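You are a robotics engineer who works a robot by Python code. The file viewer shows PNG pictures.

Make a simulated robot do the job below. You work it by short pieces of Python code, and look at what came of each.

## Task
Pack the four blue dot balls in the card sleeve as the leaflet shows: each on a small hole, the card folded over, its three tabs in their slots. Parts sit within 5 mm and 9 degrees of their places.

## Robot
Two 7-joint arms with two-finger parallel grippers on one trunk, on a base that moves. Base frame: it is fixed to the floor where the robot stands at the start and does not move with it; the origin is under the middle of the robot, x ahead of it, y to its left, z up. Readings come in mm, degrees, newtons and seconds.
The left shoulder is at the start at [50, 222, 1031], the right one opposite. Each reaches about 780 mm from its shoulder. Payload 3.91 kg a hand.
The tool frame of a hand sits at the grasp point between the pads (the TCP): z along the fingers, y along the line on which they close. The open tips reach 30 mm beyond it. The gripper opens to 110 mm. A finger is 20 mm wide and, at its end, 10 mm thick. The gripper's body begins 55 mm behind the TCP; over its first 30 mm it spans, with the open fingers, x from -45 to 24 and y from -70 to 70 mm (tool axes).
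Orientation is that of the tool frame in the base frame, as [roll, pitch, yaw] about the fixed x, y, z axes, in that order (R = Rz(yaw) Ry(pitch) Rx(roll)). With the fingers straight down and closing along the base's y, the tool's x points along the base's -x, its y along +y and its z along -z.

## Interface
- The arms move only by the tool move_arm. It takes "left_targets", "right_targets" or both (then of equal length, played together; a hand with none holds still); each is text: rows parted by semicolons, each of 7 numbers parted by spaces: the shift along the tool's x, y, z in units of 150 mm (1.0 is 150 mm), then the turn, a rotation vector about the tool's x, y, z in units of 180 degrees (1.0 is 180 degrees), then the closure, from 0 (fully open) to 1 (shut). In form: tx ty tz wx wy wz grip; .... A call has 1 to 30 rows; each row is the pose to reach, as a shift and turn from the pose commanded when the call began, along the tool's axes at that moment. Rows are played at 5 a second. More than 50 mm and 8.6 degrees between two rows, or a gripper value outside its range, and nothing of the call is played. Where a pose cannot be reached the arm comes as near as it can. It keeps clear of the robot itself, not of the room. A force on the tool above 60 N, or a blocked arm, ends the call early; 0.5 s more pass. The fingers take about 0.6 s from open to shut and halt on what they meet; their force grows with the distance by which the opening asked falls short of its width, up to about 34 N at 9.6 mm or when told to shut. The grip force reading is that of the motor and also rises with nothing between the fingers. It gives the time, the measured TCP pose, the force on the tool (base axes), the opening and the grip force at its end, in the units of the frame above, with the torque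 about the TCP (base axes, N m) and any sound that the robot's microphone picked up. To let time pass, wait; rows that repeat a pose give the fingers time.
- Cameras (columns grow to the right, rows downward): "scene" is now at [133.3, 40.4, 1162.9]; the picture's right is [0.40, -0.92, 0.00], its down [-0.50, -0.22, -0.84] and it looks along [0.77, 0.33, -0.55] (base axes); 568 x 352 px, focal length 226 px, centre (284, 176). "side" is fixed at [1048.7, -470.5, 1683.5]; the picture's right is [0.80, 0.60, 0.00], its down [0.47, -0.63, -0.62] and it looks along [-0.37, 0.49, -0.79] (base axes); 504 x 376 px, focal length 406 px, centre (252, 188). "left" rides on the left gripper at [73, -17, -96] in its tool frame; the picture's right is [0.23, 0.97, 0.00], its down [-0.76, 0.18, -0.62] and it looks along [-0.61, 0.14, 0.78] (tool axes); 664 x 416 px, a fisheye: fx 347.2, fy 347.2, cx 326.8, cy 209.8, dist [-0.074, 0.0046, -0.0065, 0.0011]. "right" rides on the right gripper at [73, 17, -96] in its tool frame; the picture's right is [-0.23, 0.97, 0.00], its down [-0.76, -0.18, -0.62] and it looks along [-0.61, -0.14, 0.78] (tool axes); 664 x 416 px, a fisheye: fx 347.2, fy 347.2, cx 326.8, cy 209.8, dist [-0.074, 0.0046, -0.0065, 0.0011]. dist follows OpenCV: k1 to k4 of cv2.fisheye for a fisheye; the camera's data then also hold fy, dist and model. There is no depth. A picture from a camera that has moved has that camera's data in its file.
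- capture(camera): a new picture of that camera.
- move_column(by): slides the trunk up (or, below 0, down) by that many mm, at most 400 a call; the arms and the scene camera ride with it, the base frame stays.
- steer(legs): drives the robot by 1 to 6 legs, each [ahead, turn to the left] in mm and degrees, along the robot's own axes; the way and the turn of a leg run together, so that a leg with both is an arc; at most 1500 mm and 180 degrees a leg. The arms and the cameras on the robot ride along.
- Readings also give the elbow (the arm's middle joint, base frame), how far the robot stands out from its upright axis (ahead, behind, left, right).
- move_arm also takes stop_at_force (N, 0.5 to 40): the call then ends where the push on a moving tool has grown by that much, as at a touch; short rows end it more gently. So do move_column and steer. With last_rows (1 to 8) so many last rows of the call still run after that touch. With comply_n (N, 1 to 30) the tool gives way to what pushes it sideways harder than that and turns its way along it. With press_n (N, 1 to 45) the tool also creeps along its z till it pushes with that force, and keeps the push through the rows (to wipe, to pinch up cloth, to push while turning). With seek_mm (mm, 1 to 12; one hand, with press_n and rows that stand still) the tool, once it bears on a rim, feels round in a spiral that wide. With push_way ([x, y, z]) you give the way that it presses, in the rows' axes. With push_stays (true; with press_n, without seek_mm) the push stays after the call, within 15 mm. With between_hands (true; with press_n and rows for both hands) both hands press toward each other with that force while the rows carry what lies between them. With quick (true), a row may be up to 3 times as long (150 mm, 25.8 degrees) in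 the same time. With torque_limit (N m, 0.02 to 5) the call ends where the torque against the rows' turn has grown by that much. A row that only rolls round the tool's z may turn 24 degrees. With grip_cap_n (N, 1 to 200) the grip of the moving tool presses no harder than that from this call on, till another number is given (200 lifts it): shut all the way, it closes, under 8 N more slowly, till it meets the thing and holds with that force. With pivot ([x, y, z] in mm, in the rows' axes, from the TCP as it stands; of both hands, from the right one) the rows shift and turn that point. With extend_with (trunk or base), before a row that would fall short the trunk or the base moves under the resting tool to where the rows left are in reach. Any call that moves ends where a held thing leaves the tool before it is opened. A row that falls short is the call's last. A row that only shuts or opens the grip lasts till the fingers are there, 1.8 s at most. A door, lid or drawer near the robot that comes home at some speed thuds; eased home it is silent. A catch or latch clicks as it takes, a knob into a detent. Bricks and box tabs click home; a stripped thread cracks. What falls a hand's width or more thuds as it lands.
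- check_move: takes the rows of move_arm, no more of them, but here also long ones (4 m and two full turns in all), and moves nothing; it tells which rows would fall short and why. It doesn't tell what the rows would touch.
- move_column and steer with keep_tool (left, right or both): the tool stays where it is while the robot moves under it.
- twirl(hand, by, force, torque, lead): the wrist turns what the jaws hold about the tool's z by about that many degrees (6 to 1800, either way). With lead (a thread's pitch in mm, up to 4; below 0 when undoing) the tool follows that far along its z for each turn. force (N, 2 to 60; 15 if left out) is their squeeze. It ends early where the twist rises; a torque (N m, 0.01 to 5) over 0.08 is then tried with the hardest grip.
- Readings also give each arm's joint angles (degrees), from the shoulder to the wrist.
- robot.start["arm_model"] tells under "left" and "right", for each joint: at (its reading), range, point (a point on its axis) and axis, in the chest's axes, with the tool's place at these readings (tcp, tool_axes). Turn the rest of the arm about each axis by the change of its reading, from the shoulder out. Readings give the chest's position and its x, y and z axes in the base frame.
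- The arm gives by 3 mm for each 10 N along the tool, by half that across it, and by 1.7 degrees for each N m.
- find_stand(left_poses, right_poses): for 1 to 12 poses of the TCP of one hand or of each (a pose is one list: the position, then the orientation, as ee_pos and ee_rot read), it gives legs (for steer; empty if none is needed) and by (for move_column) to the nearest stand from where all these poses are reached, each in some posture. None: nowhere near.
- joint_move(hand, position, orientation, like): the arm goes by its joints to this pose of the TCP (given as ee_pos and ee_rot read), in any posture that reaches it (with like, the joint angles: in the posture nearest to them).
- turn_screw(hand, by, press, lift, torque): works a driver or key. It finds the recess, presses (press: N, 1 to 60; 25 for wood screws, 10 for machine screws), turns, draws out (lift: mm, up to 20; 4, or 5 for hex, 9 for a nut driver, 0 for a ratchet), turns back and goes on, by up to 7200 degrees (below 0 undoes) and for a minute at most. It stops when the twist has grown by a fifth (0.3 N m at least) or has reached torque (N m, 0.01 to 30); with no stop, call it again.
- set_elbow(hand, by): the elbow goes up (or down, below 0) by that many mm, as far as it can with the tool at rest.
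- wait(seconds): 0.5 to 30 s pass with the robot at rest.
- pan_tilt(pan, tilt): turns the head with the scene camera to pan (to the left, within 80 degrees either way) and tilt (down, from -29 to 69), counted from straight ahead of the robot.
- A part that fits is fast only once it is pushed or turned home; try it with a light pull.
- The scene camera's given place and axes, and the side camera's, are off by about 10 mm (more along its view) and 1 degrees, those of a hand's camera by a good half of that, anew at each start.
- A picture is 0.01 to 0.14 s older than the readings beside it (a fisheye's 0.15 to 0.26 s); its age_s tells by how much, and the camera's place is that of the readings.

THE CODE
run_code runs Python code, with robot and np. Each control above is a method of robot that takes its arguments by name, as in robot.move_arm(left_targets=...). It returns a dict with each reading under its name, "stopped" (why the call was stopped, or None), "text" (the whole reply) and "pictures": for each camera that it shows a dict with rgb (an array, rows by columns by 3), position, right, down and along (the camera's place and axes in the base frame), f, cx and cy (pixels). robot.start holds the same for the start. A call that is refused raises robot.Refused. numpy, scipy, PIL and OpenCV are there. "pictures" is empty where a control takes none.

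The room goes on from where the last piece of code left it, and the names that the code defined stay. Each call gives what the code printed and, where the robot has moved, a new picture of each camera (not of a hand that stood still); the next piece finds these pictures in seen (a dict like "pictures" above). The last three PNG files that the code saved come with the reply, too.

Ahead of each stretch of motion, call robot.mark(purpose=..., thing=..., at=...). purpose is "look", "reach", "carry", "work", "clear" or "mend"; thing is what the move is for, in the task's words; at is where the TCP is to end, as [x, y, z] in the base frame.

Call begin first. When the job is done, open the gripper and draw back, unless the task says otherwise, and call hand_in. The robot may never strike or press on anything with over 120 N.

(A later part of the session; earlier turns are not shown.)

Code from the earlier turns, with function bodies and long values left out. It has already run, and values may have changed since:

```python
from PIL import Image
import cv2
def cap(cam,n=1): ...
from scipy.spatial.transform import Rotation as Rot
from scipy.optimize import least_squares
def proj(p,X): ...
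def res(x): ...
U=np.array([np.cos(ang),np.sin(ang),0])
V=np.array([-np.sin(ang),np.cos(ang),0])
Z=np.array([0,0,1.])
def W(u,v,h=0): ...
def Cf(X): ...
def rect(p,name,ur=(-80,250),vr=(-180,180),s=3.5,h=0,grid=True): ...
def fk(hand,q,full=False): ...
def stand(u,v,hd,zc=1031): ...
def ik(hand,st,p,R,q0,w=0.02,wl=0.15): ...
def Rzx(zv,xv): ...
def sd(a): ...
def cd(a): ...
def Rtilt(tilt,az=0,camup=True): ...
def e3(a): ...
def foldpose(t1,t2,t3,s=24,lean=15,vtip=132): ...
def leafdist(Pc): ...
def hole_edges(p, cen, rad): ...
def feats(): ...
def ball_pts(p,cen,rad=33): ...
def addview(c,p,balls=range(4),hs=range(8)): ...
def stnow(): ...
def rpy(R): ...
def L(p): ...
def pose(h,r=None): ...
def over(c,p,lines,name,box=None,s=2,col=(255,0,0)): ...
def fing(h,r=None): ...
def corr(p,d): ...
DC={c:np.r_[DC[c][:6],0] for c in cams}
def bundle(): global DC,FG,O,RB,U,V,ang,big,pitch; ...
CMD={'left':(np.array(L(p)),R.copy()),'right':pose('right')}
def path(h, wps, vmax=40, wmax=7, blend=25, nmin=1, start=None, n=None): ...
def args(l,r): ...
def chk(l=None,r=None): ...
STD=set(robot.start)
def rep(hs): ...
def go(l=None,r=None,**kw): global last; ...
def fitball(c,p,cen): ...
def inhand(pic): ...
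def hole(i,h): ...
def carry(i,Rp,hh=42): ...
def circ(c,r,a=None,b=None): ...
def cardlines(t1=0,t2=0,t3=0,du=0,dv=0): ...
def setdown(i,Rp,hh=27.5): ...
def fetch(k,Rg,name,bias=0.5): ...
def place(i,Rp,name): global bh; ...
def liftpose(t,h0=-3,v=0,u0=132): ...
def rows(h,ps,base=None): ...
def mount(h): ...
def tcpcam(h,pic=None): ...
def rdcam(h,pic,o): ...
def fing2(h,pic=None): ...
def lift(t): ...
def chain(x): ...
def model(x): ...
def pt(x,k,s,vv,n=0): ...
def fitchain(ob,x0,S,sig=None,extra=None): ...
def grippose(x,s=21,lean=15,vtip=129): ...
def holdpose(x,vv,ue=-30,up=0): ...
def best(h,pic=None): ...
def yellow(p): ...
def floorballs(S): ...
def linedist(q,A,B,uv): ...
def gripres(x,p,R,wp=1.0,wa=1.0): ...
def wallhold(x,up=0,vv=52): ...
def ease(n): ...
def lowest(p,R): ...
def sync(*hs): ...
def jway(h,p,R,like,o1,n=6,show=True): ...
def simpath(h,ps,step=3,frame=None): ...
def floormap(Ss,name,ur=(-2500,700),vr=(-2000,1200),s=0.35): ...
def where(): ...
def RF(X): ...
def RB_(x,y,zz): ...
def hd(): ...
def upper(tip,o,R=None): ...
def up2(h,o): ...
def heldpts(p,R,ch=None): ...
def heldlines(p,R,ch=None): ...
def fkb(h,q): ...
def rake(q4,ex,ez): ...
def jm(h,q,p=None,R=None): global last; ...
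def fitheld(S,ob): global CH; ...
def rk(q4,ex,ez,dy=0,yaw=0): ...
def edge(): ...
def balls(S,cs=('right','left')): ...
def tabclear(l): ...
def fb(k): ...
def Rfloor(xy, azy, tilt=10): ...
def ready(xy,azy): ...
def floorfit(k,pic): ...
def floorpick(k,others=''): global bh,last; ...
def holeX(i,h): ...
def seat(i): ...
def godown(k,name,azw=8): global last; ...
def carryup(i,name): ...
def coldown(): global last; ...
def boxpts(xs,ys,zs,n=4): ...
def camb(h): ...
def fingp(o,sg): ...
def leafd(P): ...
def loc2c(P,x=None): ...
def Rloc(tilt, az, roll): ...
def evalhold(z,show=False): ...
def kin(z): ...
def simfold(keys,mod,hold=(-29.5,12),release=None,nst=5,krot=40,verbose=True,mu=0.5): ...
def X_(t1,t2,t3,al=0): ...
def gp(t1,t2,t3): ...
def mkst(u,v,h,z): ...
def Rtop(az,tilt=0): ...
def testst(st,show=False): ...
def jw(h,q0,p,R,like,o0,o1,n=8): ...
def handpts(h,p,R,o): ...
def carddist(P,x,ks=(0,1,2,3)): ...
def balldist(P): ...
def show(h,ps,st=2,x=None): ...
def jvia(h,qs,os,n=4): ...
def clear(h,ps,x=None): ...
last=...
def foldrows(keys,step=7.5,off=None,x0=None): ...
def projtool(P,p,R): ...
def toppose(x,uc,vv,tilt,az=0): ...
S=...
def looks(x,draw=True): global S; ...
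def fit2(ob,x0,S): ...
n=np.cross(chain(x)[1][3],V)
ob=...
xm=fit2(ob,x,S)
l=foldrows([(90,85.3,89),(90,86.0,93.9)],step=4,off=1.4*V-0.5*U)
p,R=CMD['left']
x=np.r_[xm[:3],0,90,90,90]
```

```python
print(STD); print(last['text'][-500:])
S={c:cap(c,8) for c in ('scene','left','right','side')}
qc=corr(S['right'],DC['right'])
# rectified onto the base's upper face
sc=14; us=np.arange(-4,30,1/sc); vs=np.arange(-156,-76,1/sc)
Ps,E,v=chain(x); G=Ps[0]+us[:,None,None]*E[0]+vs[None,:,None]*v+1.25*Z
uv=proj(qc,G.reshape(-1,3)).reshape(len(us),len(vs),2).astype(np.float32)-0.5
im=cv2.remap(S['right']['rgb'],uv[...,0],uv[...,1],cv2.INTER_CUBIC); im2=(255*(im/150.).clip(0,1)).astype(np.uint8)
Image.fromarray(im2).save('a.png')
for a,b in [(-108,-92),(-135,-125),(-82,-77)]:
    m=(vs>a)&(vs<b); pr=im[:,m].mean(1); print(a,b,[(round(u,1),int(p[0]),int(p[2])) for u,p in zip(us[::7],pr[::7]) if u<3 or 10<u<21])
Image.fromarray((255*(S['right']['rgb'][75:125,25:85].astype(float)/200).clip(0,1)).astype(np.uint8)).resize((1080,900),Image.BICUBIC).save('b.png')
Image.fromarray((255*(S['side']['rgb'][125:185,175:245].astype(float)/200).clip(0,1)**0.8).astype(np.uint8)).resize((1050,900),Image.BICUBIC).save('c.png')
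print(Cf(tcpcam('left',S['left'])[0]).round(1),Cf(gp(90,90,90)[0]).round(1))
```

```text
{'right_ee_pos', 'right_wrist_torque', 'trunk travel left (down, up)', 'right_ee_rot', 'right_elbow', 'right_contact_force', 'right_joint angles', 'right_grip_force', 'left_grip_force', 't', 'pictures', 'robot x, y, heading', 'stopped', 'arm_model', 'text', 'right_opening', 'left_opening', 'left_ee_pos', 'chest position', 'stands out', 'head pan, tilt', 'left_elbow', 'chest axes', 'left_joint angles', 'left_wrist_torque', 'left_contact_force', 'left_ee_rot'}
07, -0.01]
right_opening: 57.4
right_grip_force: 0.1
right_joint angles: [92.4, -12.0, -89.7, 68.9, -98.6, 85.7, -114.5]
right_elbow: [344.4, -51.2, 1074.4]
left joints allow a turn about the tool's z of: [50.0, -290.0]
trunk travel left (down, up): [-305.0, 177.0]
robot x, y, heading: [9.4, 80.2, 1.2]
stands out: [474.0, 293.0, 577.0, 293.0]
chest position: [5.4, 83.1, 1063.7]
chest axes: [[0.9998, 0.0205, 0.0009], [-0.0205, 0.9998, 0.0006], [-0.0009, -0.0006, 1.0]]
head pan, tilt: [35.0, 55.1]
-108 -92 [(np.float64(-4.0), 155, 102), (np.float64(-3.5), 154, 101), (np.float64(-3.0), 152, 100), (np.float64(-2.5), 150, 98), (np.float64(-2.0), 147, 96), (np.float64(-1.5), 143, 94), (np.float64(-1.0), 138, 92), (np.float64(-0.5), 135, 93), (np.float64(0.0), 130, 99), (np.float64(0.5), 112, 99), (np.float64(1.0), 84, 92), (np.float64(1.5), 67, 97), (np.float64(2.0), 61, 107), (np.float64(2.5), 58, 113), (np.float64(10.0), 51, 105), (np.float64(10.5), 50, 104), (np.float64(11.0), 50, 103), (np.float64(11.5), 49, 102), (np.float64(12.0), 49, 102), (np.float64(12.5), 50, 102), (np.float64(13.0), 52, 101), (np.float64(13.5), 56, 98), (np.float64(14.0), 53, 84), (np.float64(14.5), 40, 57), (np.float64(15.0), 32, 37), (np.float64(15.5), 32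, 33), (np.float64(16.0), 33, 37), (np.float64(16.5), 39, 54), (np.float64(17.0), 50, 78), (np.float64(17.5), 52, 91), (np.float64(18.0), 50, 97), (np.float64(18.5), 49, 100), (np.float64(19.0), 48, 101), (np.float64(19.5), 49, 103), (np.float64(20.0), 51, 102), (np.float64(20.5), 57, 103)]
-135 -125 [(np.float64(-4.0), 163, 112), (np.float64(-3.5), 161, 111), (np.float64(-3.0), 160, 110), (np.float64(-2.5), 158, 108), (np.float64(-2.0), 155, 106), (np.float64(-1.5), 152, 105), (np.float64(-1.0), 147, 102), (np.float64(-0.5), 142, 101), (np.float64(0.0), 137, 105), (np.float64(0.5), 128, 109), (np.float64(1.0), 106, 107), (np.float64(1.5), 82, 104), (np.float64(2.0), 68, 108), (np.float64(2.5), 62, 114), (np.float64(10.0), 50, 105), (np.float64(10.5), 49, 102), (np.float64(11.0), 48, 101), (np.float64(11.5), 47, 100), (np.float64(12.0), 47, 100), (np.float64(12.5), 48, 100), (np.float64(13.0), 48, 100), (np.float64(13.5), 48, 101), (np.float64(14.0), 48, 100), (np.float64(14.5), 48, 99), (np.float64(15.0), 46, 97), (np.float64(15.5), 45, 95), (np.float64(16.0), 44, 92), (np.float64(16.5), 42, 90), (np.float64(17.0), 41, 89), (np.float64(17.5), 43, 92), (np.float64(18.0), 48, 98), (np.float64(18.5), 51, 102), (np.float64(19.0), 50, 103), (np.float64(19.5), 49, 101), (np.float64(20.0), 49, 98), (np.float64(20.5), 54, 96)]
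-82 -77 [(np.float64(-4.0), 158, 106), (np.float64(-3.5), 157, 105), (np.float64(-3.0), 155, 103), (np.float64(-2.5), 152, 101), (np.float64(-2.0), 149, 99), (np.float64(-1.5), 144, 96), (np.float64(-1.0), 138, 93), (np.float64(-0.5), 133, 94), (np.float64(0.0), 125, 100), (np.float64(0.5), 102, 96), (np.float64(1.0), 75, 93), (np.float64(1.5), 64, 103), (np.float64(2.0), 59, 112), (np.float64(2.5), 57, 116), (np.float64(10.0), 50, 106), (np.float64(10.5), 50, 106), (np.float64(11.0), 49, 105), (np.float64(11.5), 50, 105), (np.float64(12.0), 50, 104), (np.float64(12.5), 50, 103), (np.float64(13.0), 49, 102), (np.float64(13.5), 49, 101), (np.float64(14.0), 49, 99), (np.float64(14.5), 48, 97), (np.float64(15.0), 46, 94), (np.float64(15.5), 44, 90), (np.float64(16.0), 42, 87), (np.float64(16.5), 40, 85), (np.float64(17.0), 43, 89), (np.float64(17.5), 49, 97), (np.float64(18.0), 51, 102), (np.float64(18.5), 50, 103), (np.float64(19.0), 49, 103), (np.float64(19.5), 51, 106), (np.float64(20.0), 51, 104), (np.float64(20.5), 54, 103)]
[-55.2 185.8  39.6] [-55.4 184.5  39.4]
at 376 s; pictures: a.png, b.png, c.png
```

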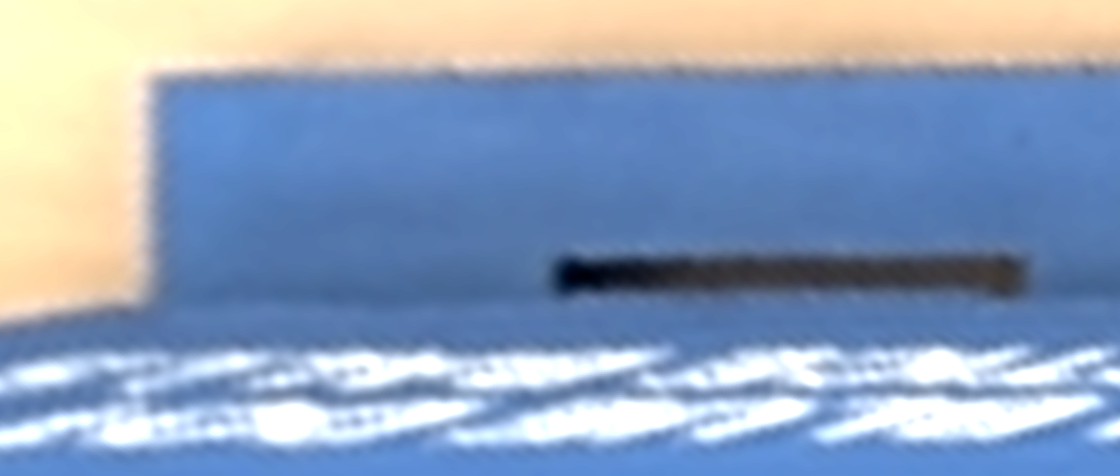

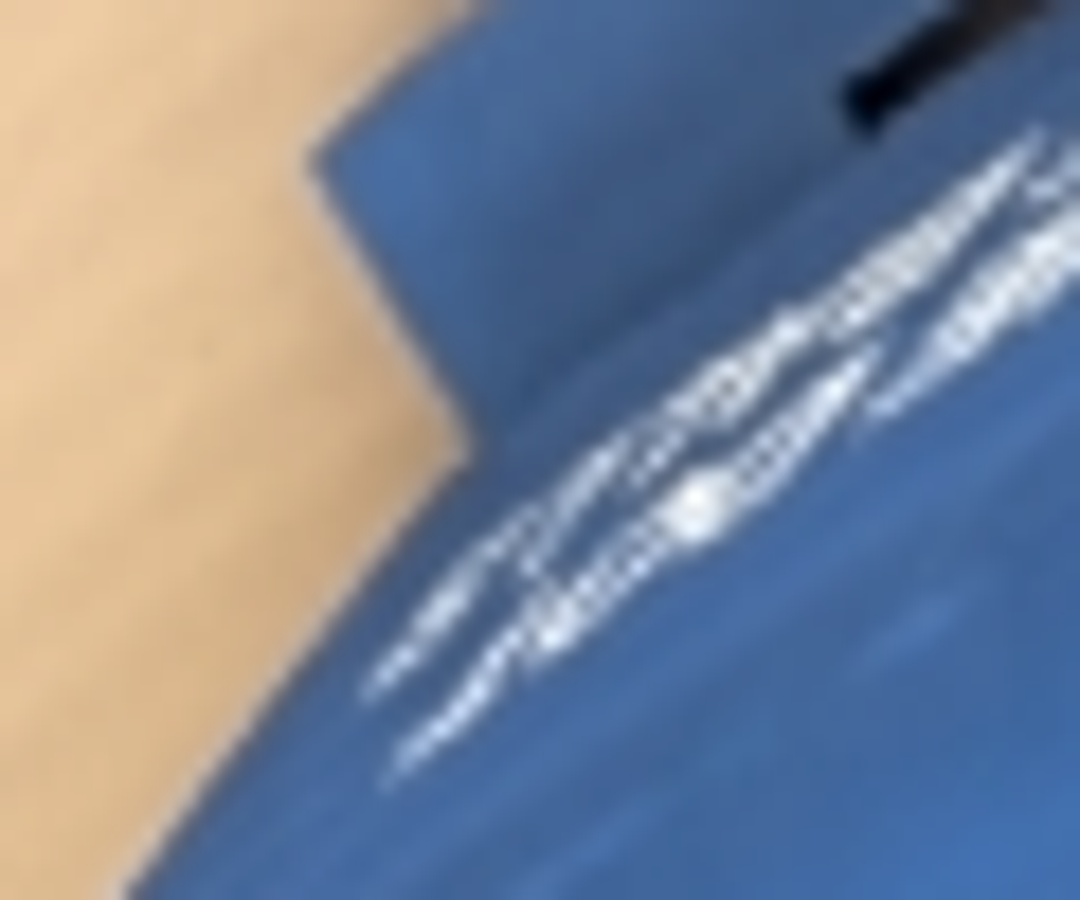

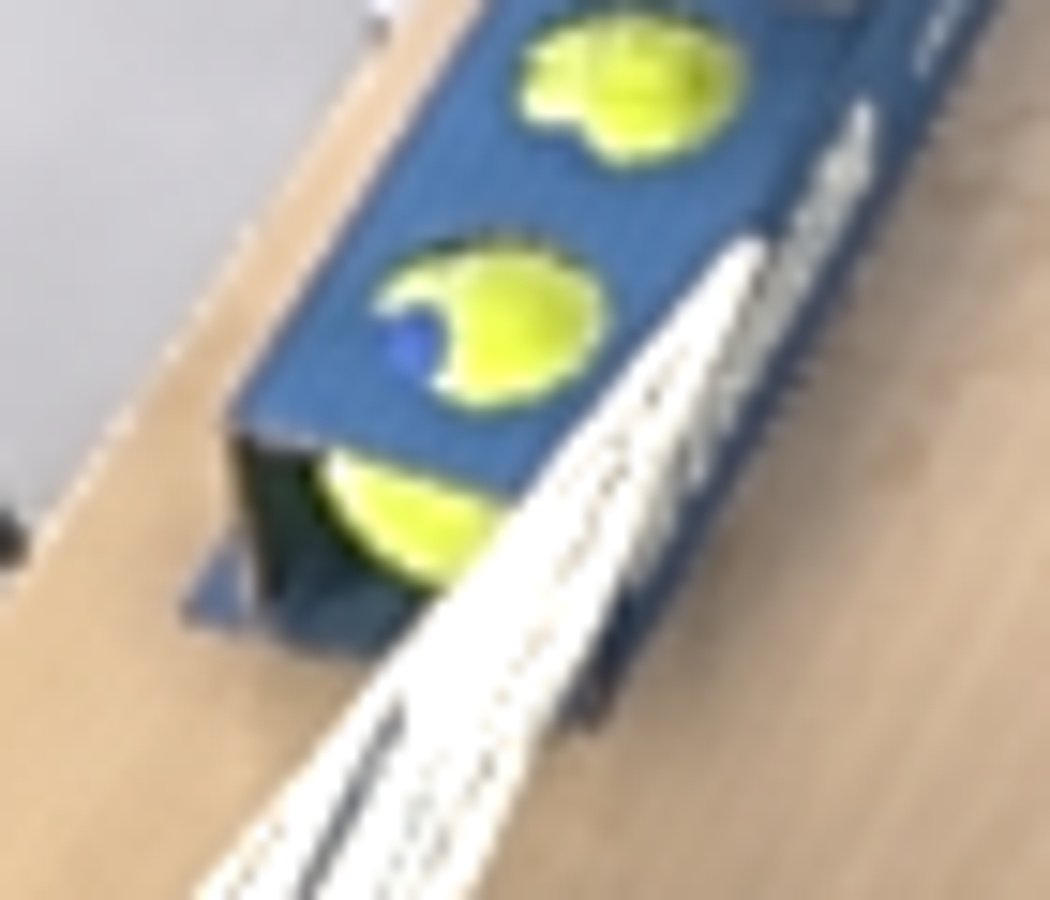

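```python
p,R=CMD['left']
go([(p,R,0)]*5,press_n=22,push_way=[float(a) for a in R.T@(-Z)]); print(np.array([U,V,Z])@last['right_contact_force'])
def slotview(name='a.png'):
    qc=corr(S['right'],DC['right']); sc=7; us=np.arange(-6,34,1/sc); vs=np.arange(-160,-10,1/sc)
    Ps,E,v=chain(x); G=Ps[0]+us[:,None,None]*E[0]+vs[None,:,None]*v+1.25*Z
    uv=proj(qc,G.reshape(-1,3)).reshape(len(us),len(vs),2).astype(np.float32)-0.5
    im=cv2.remap(S['right']['rgb'],uv[...,0],uv[...,1],cv2.INTER_CUBIC); HIST.append((255*(im/150.).clip(0,1)).astype(np.uint8))
    Image.fromarray(np.vstack(HIST[-3:])).save(name)
HIST=[]; slotview(); looks(x,False); slotview(); print(Cf(tcpcam('left',S['left'])[0]).round(1))
```

```text
t 376.8 stopped None {'left_mean force': [-2.72, 1.24, 16.52], 'right_mean force': [-0.53, -0.89, 6.16], 'right_still pressing with': 6, "left joints allow a turn about the tool's z of": [100.0, -290.0]}
  left card [-56.2 186.7  40.6] err [-1.   0.6  0.3] 1.1 F [-2.2  2.1 19.3] T [0.01 0.14 0.11] open 1.7 34.5 q [  11.   87.  -44.  109.   -7.   48. -118.] el [-260.  512.  234.]
[-1.08104587 -1.25353095  6.7       ]
[-55.3 185.3  40.5]
at 377 s; pictures: scene, side, b.png, c.png, a.png
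```

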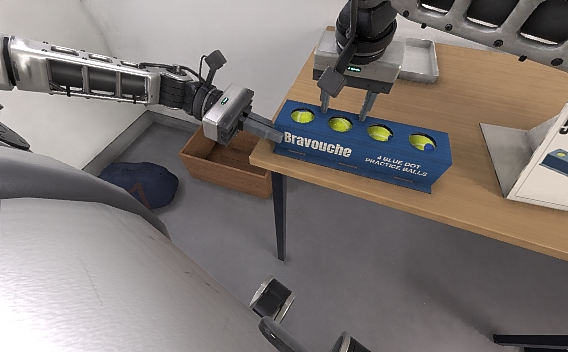

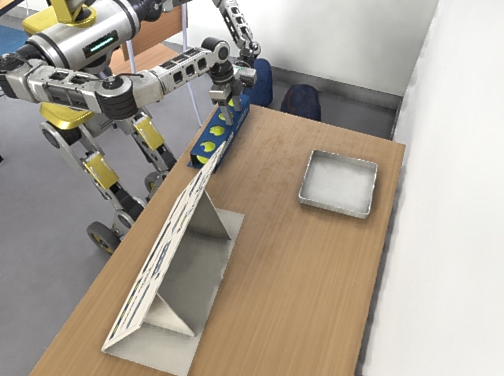

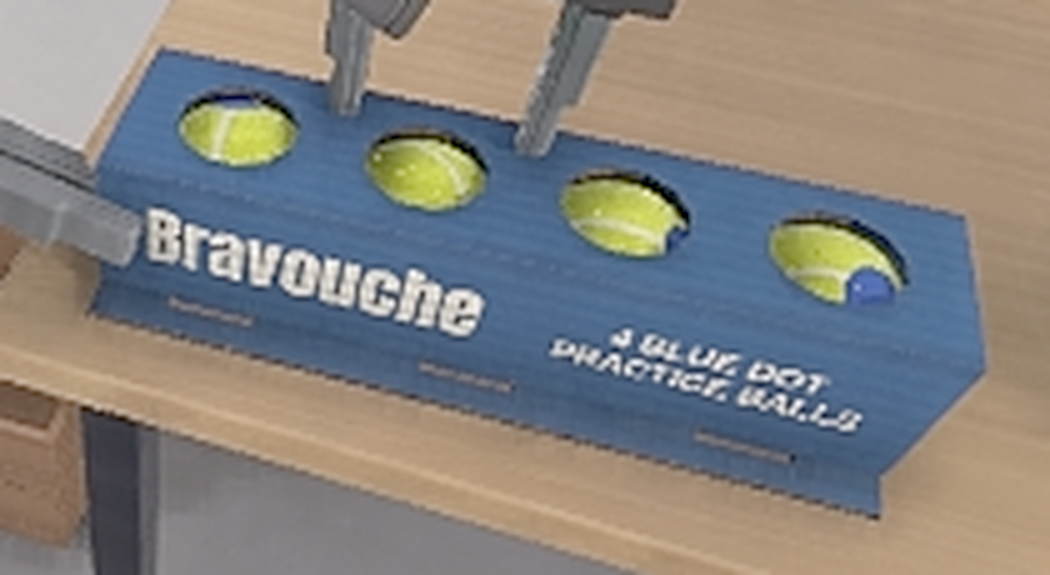

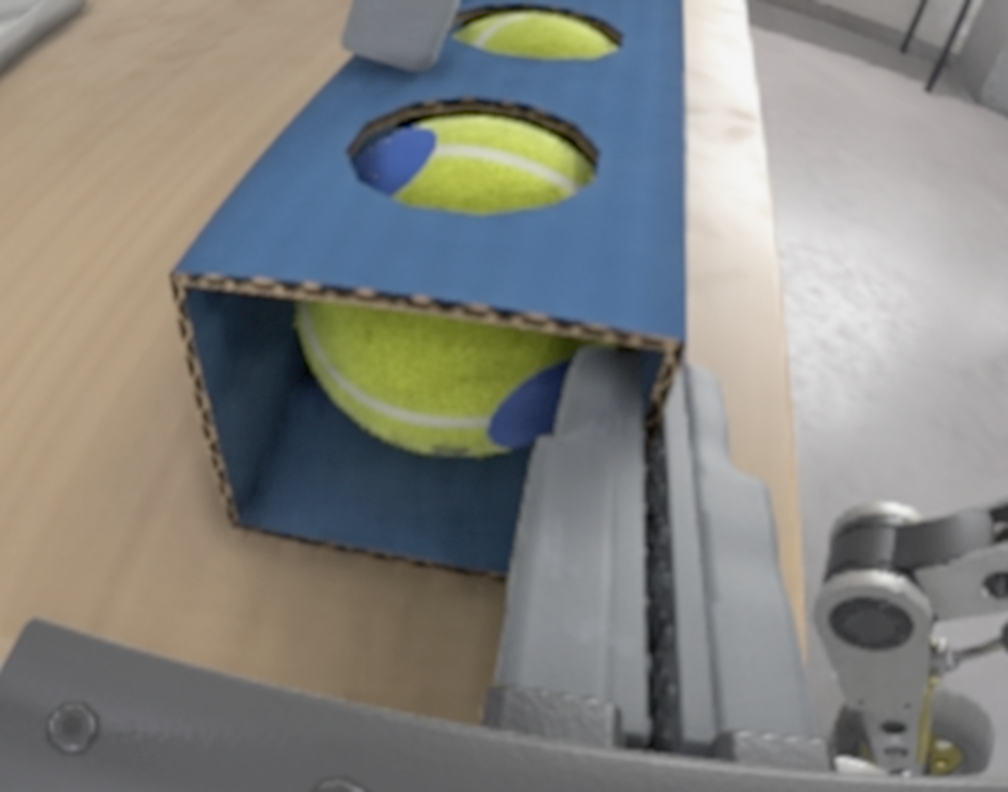

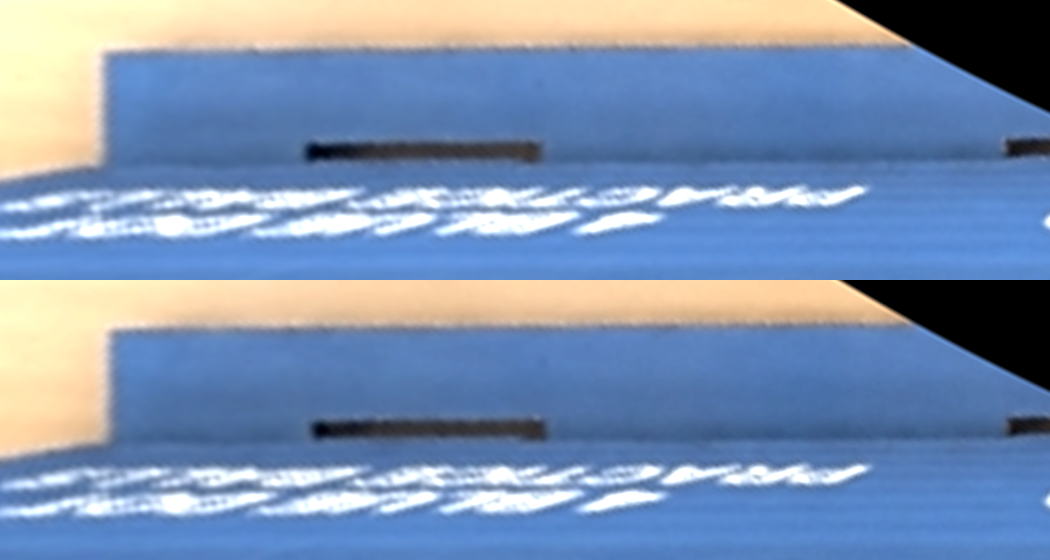

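```python
S0=S
p,R=CMD['left']
go([(p+2.5*Z,R,0),(p+4.5*Z,R,0),(p+6.5*Z,R,0)]); print(np.array([U,V,Z])@last['right_contact_force'])
looks(x,False); slotview(); print(Cf(tcpcam('left',S['left'])[0]).round(1))
a=S0['left']['rgb'][0:280,100:400].mean(2); b=S['left']['rgb'][0:280,100:400].mean(2)
Image.fromarray((255*(np.dstack([a,b,b])/200).clip(0,1)**0.7).astype(np.uint8)).resize((1050,980),Image.BICUBIC).save('c.png')
```

```text
t 377.6 stopped None {'right_still pressing with': 6, "left joints allow a turn about the tool's z of": [100.0, -290.0]}
  left card [-56.1 186.7  40.6] err [-0.9  0.6 -6.2] 1.4 F [-2.6 -0.7  3.9] T [-0.25  0.11  0.05] open 1.7 33.2 q [  10.   87.  -44.  109.   -7.   48. -118.] el [-257.  511.  235.]
[-1.2487589  -0.37496829  5.8       ]
[-55.3 185.4  40.5]
at 378 s; pictures: scene, side, b.png, a.png, c.png
```

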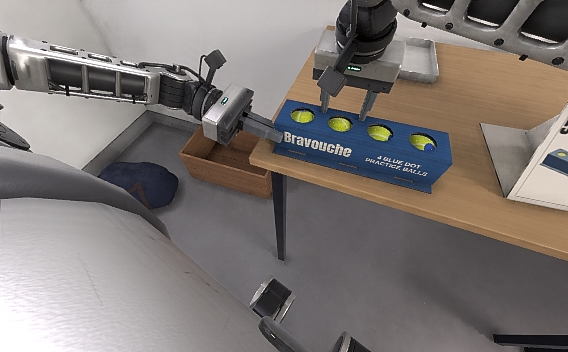

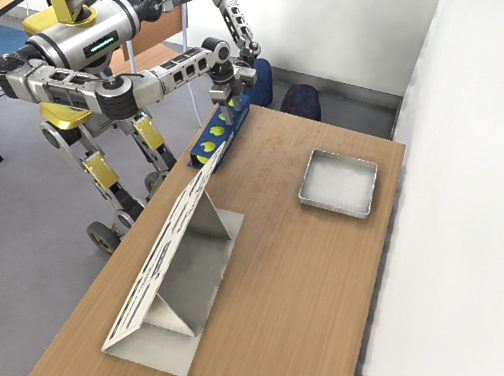

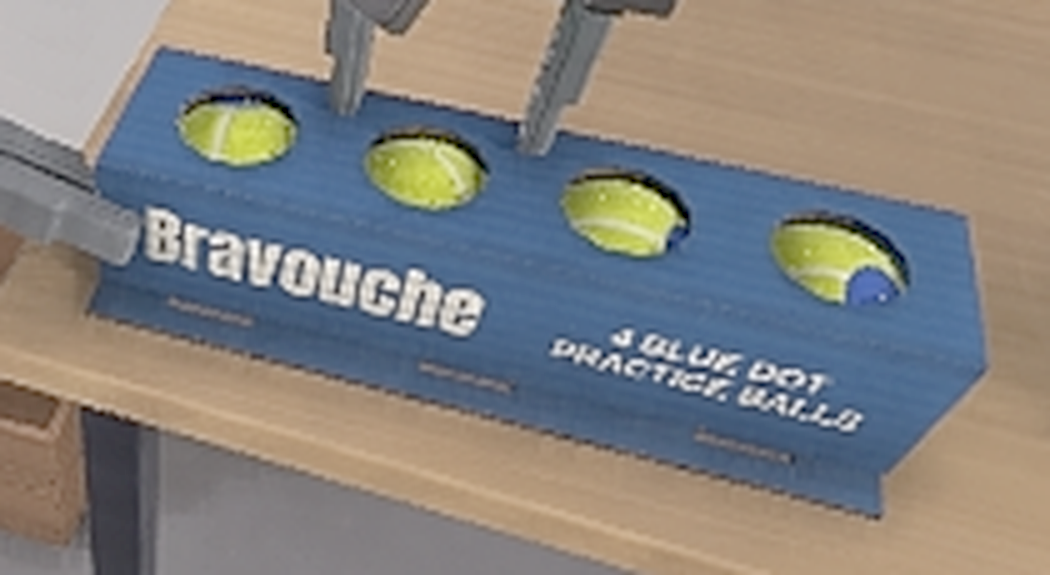

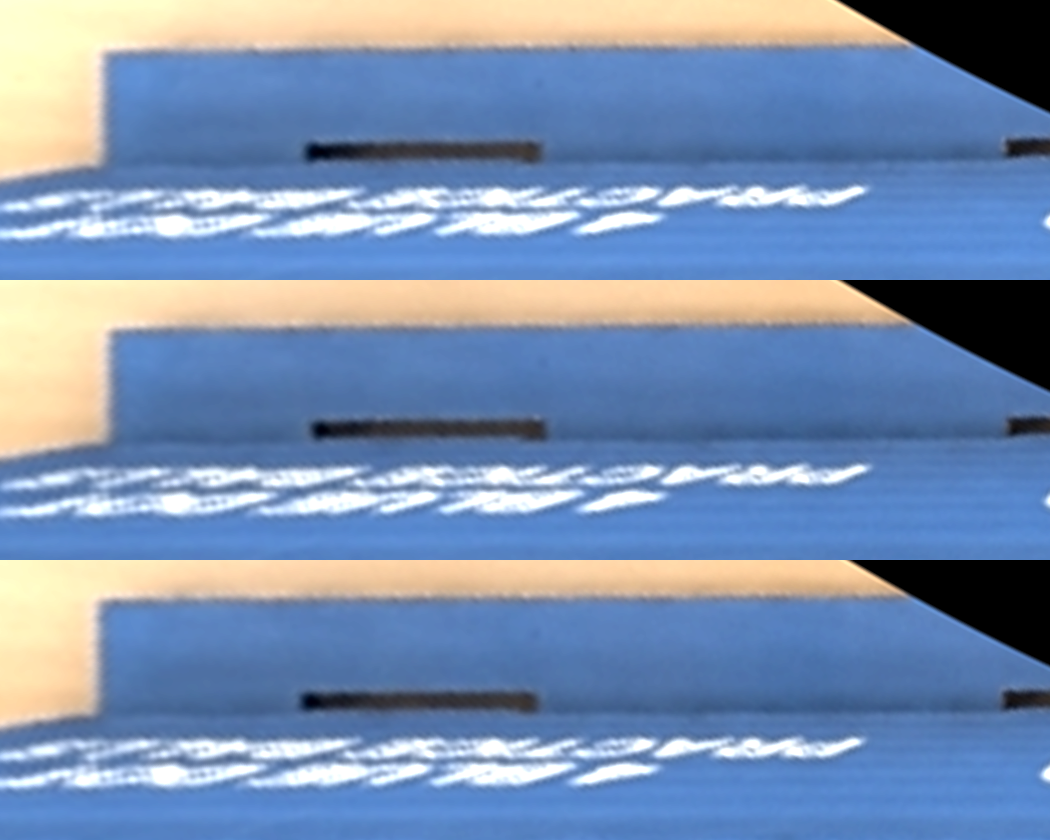

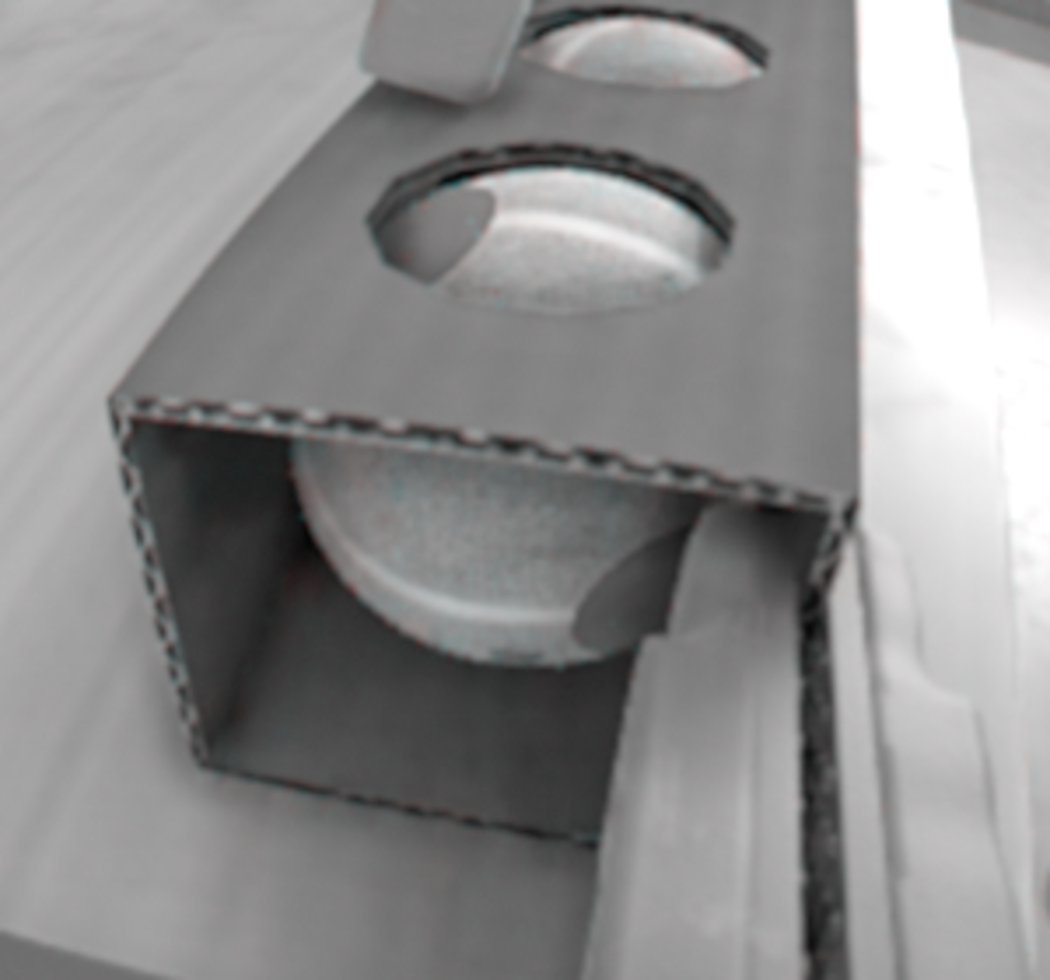

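```python
S0=S
p,R=CMD['left']
go([(p+3*Z,R,0),(p+5.5*Z,R,0)]); print(np.array([U,V,Z])@last['right_contact_force'])
looks(x,False); slotview(); print(Cf(tcpcam('left',S['left'])[0]).round(1))
def diffl():
    a=S0['left']['rgb'][0:280,100:400].mean(2); b=S['left']['rgb'][0:280,100:400].mean(2)
    Image.fromarray((255*(np.dstack([a,b,b])/200).clip(0,1)**0.7).astype(np.uint8)).resize((1050,980),Image.BICUBIC).save('c.png')
diffl()
```

```text
t 378.3 stopped None {'right_still pressing with': 6, "left joints allow a turn about the tool's z of": [50.0, -290.0]}
  left card [-54.7 186.8  43.7] err [ 0.4  1.1 -8.6] 1.2 F [ 1.5  0.3 -3.8] T [-0.25  0.16  0.03] open 1.7 33.9 q [  11.   87.  -44.  110.   -6.   48. -118.] el [-261.  514.  241.]
[-0.94287569 -1.50032844  7.7       ]
[-54.7 186.7  42. ]
at 378 s; pictures: scene, left, side, b.png, a.png, c.png
```

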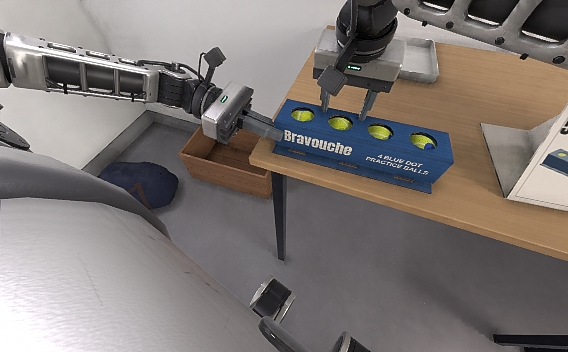

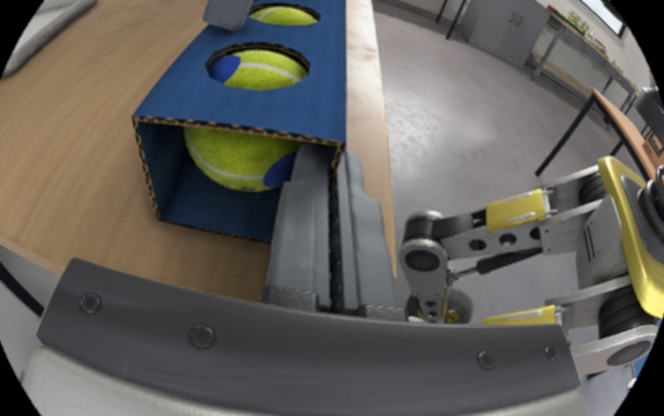

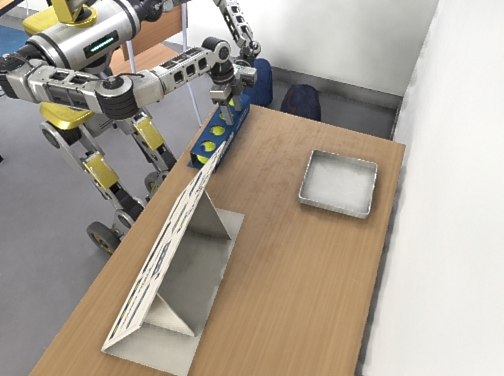

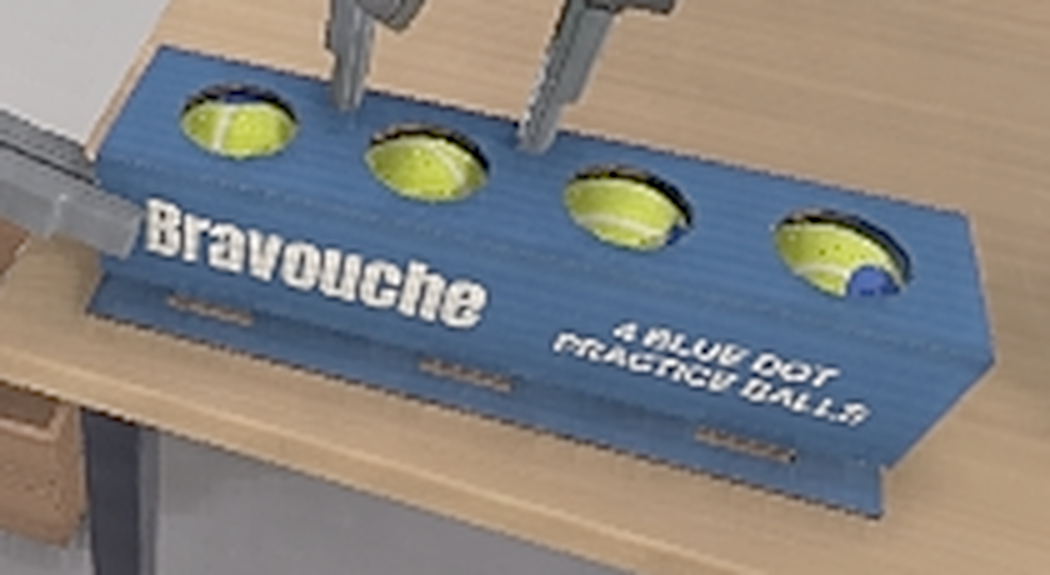

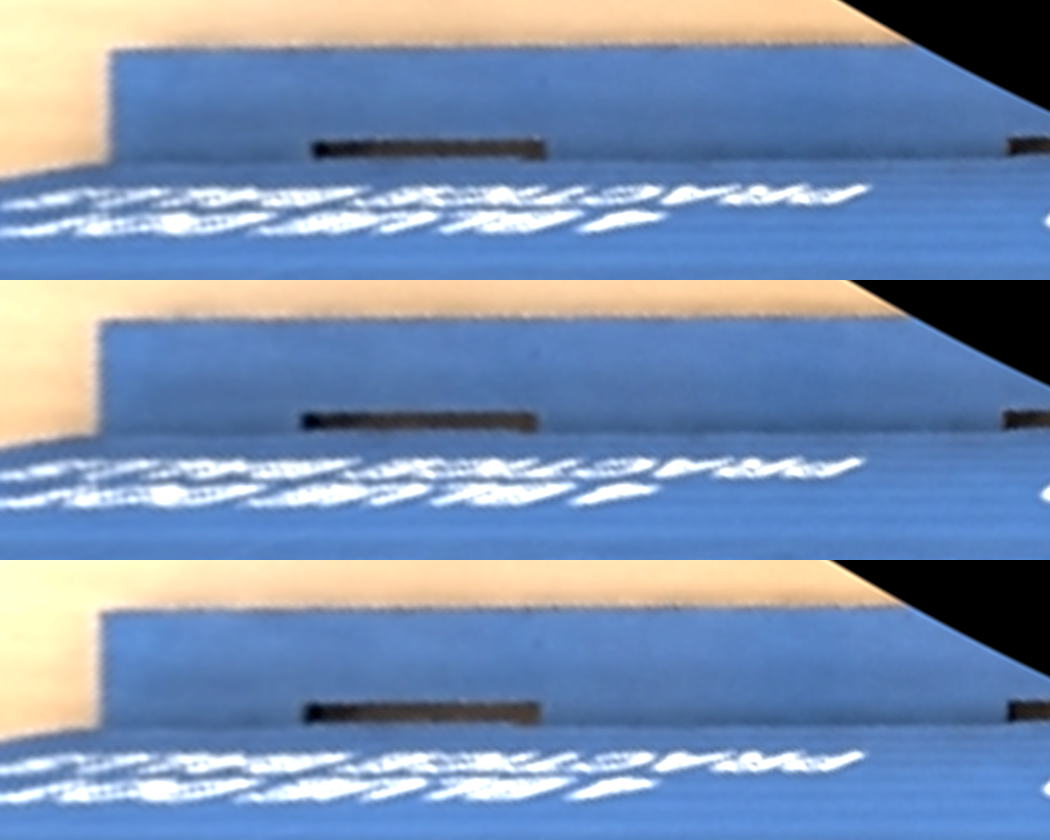

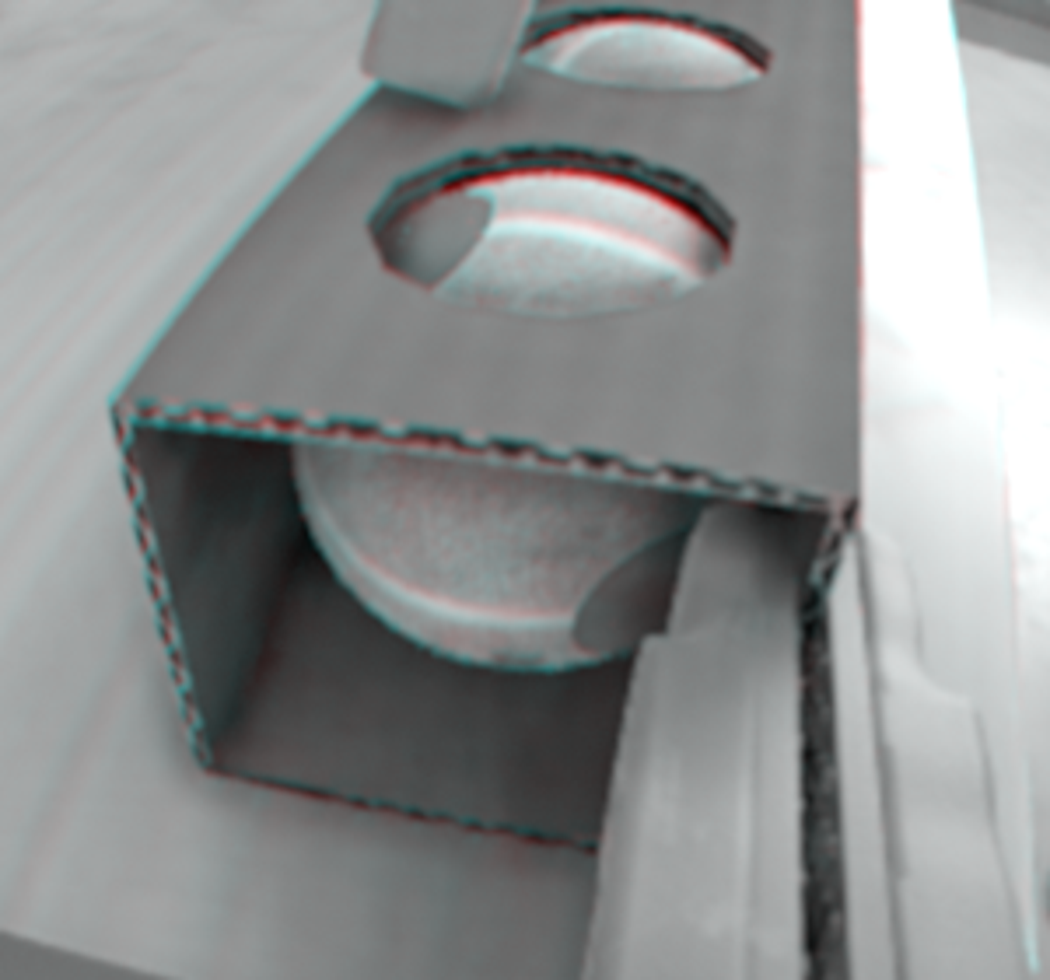

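```python
def endview(pic,x,vv=146,sc=9,cam='left'):
    q=corr(pic,DC[cam]); Ps,E,v=chain(x); us=np.arange(50,-60,-1/sc); hs=np.arange(75,-10,-1/sc)
    G=Ps[0]+(52+us)[None,:,None]*E[0]+hs[:,None,None]*Z+vv*v
    uv=proj(q,G.reshape(-1,3)).reshape(len(hs),len(us),2).astype(np.float32)-0.5
    im=cv2.remap(pic['rgb'],uv[...,0],uv[...,1],cv2.INTER_CUBIC); im=(255*(im/200.).clip(0,1)**0.6).astype(np.uint8)
    for u in (36,-36): cv2.line(im,(int((50-u)*sc),0),(int((50-u)*sc),2000),(255,0,0),1)
    for h in (0,59.6): cv2.line(im,(0,int((75-h)*sc)),(2000,int((75-h)*sc)),(255,0,0),1)
    return im
Image.fromarray(endview(S0['left'],x)).save('a.png')
Image.fromarray((255*(S0['right']['rgb']/220.).clip(0,1)**0.7).astype(np.uint8)).resize((1328,832),Image.BICUBIC).save('b.png')
print(S0['left'].get('age_s'),S['left'].get('age_s'),S['scene'].get('age_s'))
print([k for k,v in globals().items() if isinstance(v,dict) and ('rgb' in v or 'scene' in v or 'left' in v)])
import os; print(os.listdir('.'))
```

```text
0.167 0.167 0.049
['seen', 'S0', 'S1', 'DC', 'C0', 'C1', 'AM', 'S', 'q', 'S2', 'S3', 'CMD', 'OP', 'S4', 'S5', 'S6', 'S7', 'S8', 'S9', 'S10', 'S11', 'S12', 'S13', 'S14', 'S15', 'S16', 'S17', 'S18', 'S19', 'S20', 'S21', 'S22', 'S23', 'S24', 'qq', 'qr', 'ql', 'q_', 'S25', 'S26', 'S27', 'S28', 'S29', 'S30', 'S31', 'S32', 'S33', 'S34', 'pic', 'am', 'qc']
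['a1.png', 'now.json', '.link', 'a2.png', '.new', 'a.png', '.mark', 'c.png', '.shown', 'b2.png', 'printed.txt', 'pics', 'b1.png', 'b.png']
at 378 s; pictures: a.png, b.png
```

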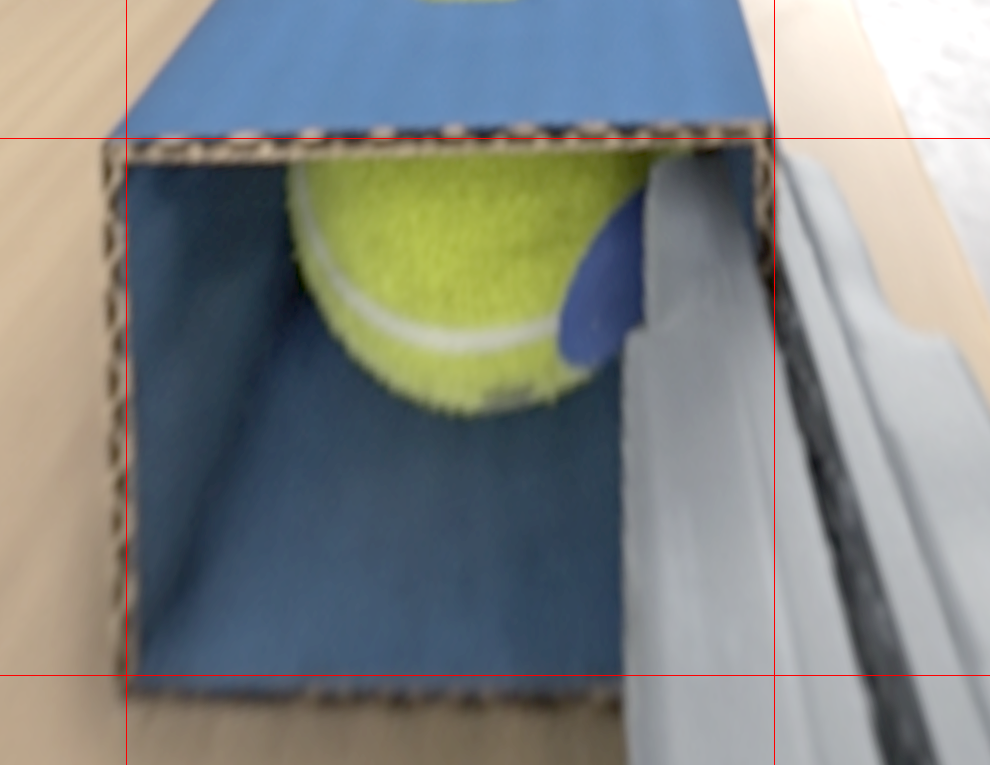

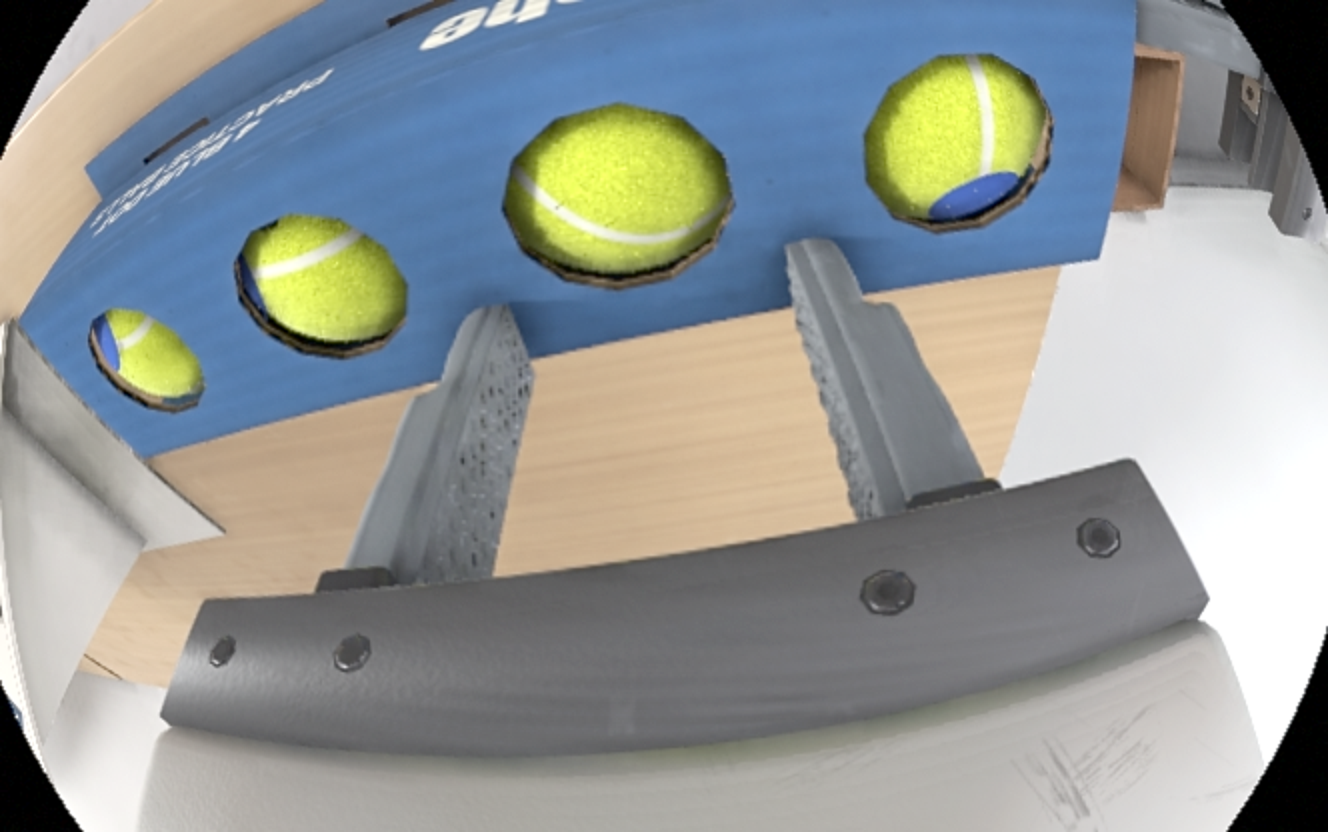

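```python
SP=S0
last=robot.wait(seconds=0.5); rep(['left','right'])
S={c:cap(c,8) for c in ('scene','left','right')}
def planeview(pic,x,v0,v1,sc=12,u0=-3,u1=30):
    qc=corr(pic,DC['right']); us=np.arange(u0,u1,1/sc); vs=np.arange(v0,v1,1/sc)
    Ps,E,v=chain(x); G=Ps[0]+us[:,None,None]*E[0]+vs[None,:,None]*v+1.25*Z
    uv=proj(qc,G.reshape(-1,3)).reshape(len(us),len(vs),2).astype(np.float32)-0.5
    return cv2.remap(pic['rgb'],uv[...,0],uv[...,1],cv2.INTER_CUBIC),us,vs
ims=[]
for P_ in (SP,S):
    pp=dict(SP['right']); pp['rgb']=P_['right']['rgb']
    im,us,vs=planeview(pp,x,-170,-76); ims.append((255*(im/170.).clip(0,1)).astype(np.uint8))
    r_=im[...,0].astype(float)-im[...,2]; out=[]
    for vv in np.arange(-168,-146,2.):
        col=r_[:,np.argmin(abs(vs-vv))]; k=np.where((col<0)&(us>8))[0][0]; out.append(round(float(us[k]),1))
    print(out)
Image.fromarray(np.vstack(ims)).save('a.png')
Image.fromarray(endview(S['left'],x)).save('b.png')
im=np.vstack([P_['scene']['rgb'][140:200,268:445] for P_ in (SP,S)])
Image.fromarray((255*(im/150.).clip(0,1)).astype(np.uint8)).resize((177*7,120*7),Image.BICUBIC).save('c.png')
print(Cf(corr(S['right'],DC['right'])['position']))
```

```text
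t 378.8 stopped None {'left_mean force': [0.85, 1.06, -2.53], 'right_mean force': [-0.51, -1.42, 6.56], 'right_still pressing with': 6}
  left card [-54.9 186.8  43.9] err [ 0.2  1.  -8.4] 1.3 F [ 0.4  1.1 -2.4] T [-0.26  0.11  0.05] open 1.7 34.0 q [  11.   88.  -44.  110.   -6.   48. -118.] el [-261.  512.  236.]
  right card [ 4.8 64.9 93.5] err [ 0.7  1.4 -2.1] 0.1 F [-1.  -1.1  6.4] T [-0.02  0.04  0.01] open 57.4 0.0 q [  93.  -12.  -90.   69.  -98.   86. -114.] el [-166. -194.  274.]
[19.4, 19.0, 18.7, 18.3, 18.0, 17.6, 17.3, 16.9, 16.7, 16.4, 16.2]
[19.3, 19.0, 18.7, 18.3, 18.0, 17.6, 17.3, 16.9, 16.8, 16.7, 16.6]
[-84.45990191  78.89229597 174.47202645]
at 379 s; pictures: scene, side, a.png, b.png, c.png
```

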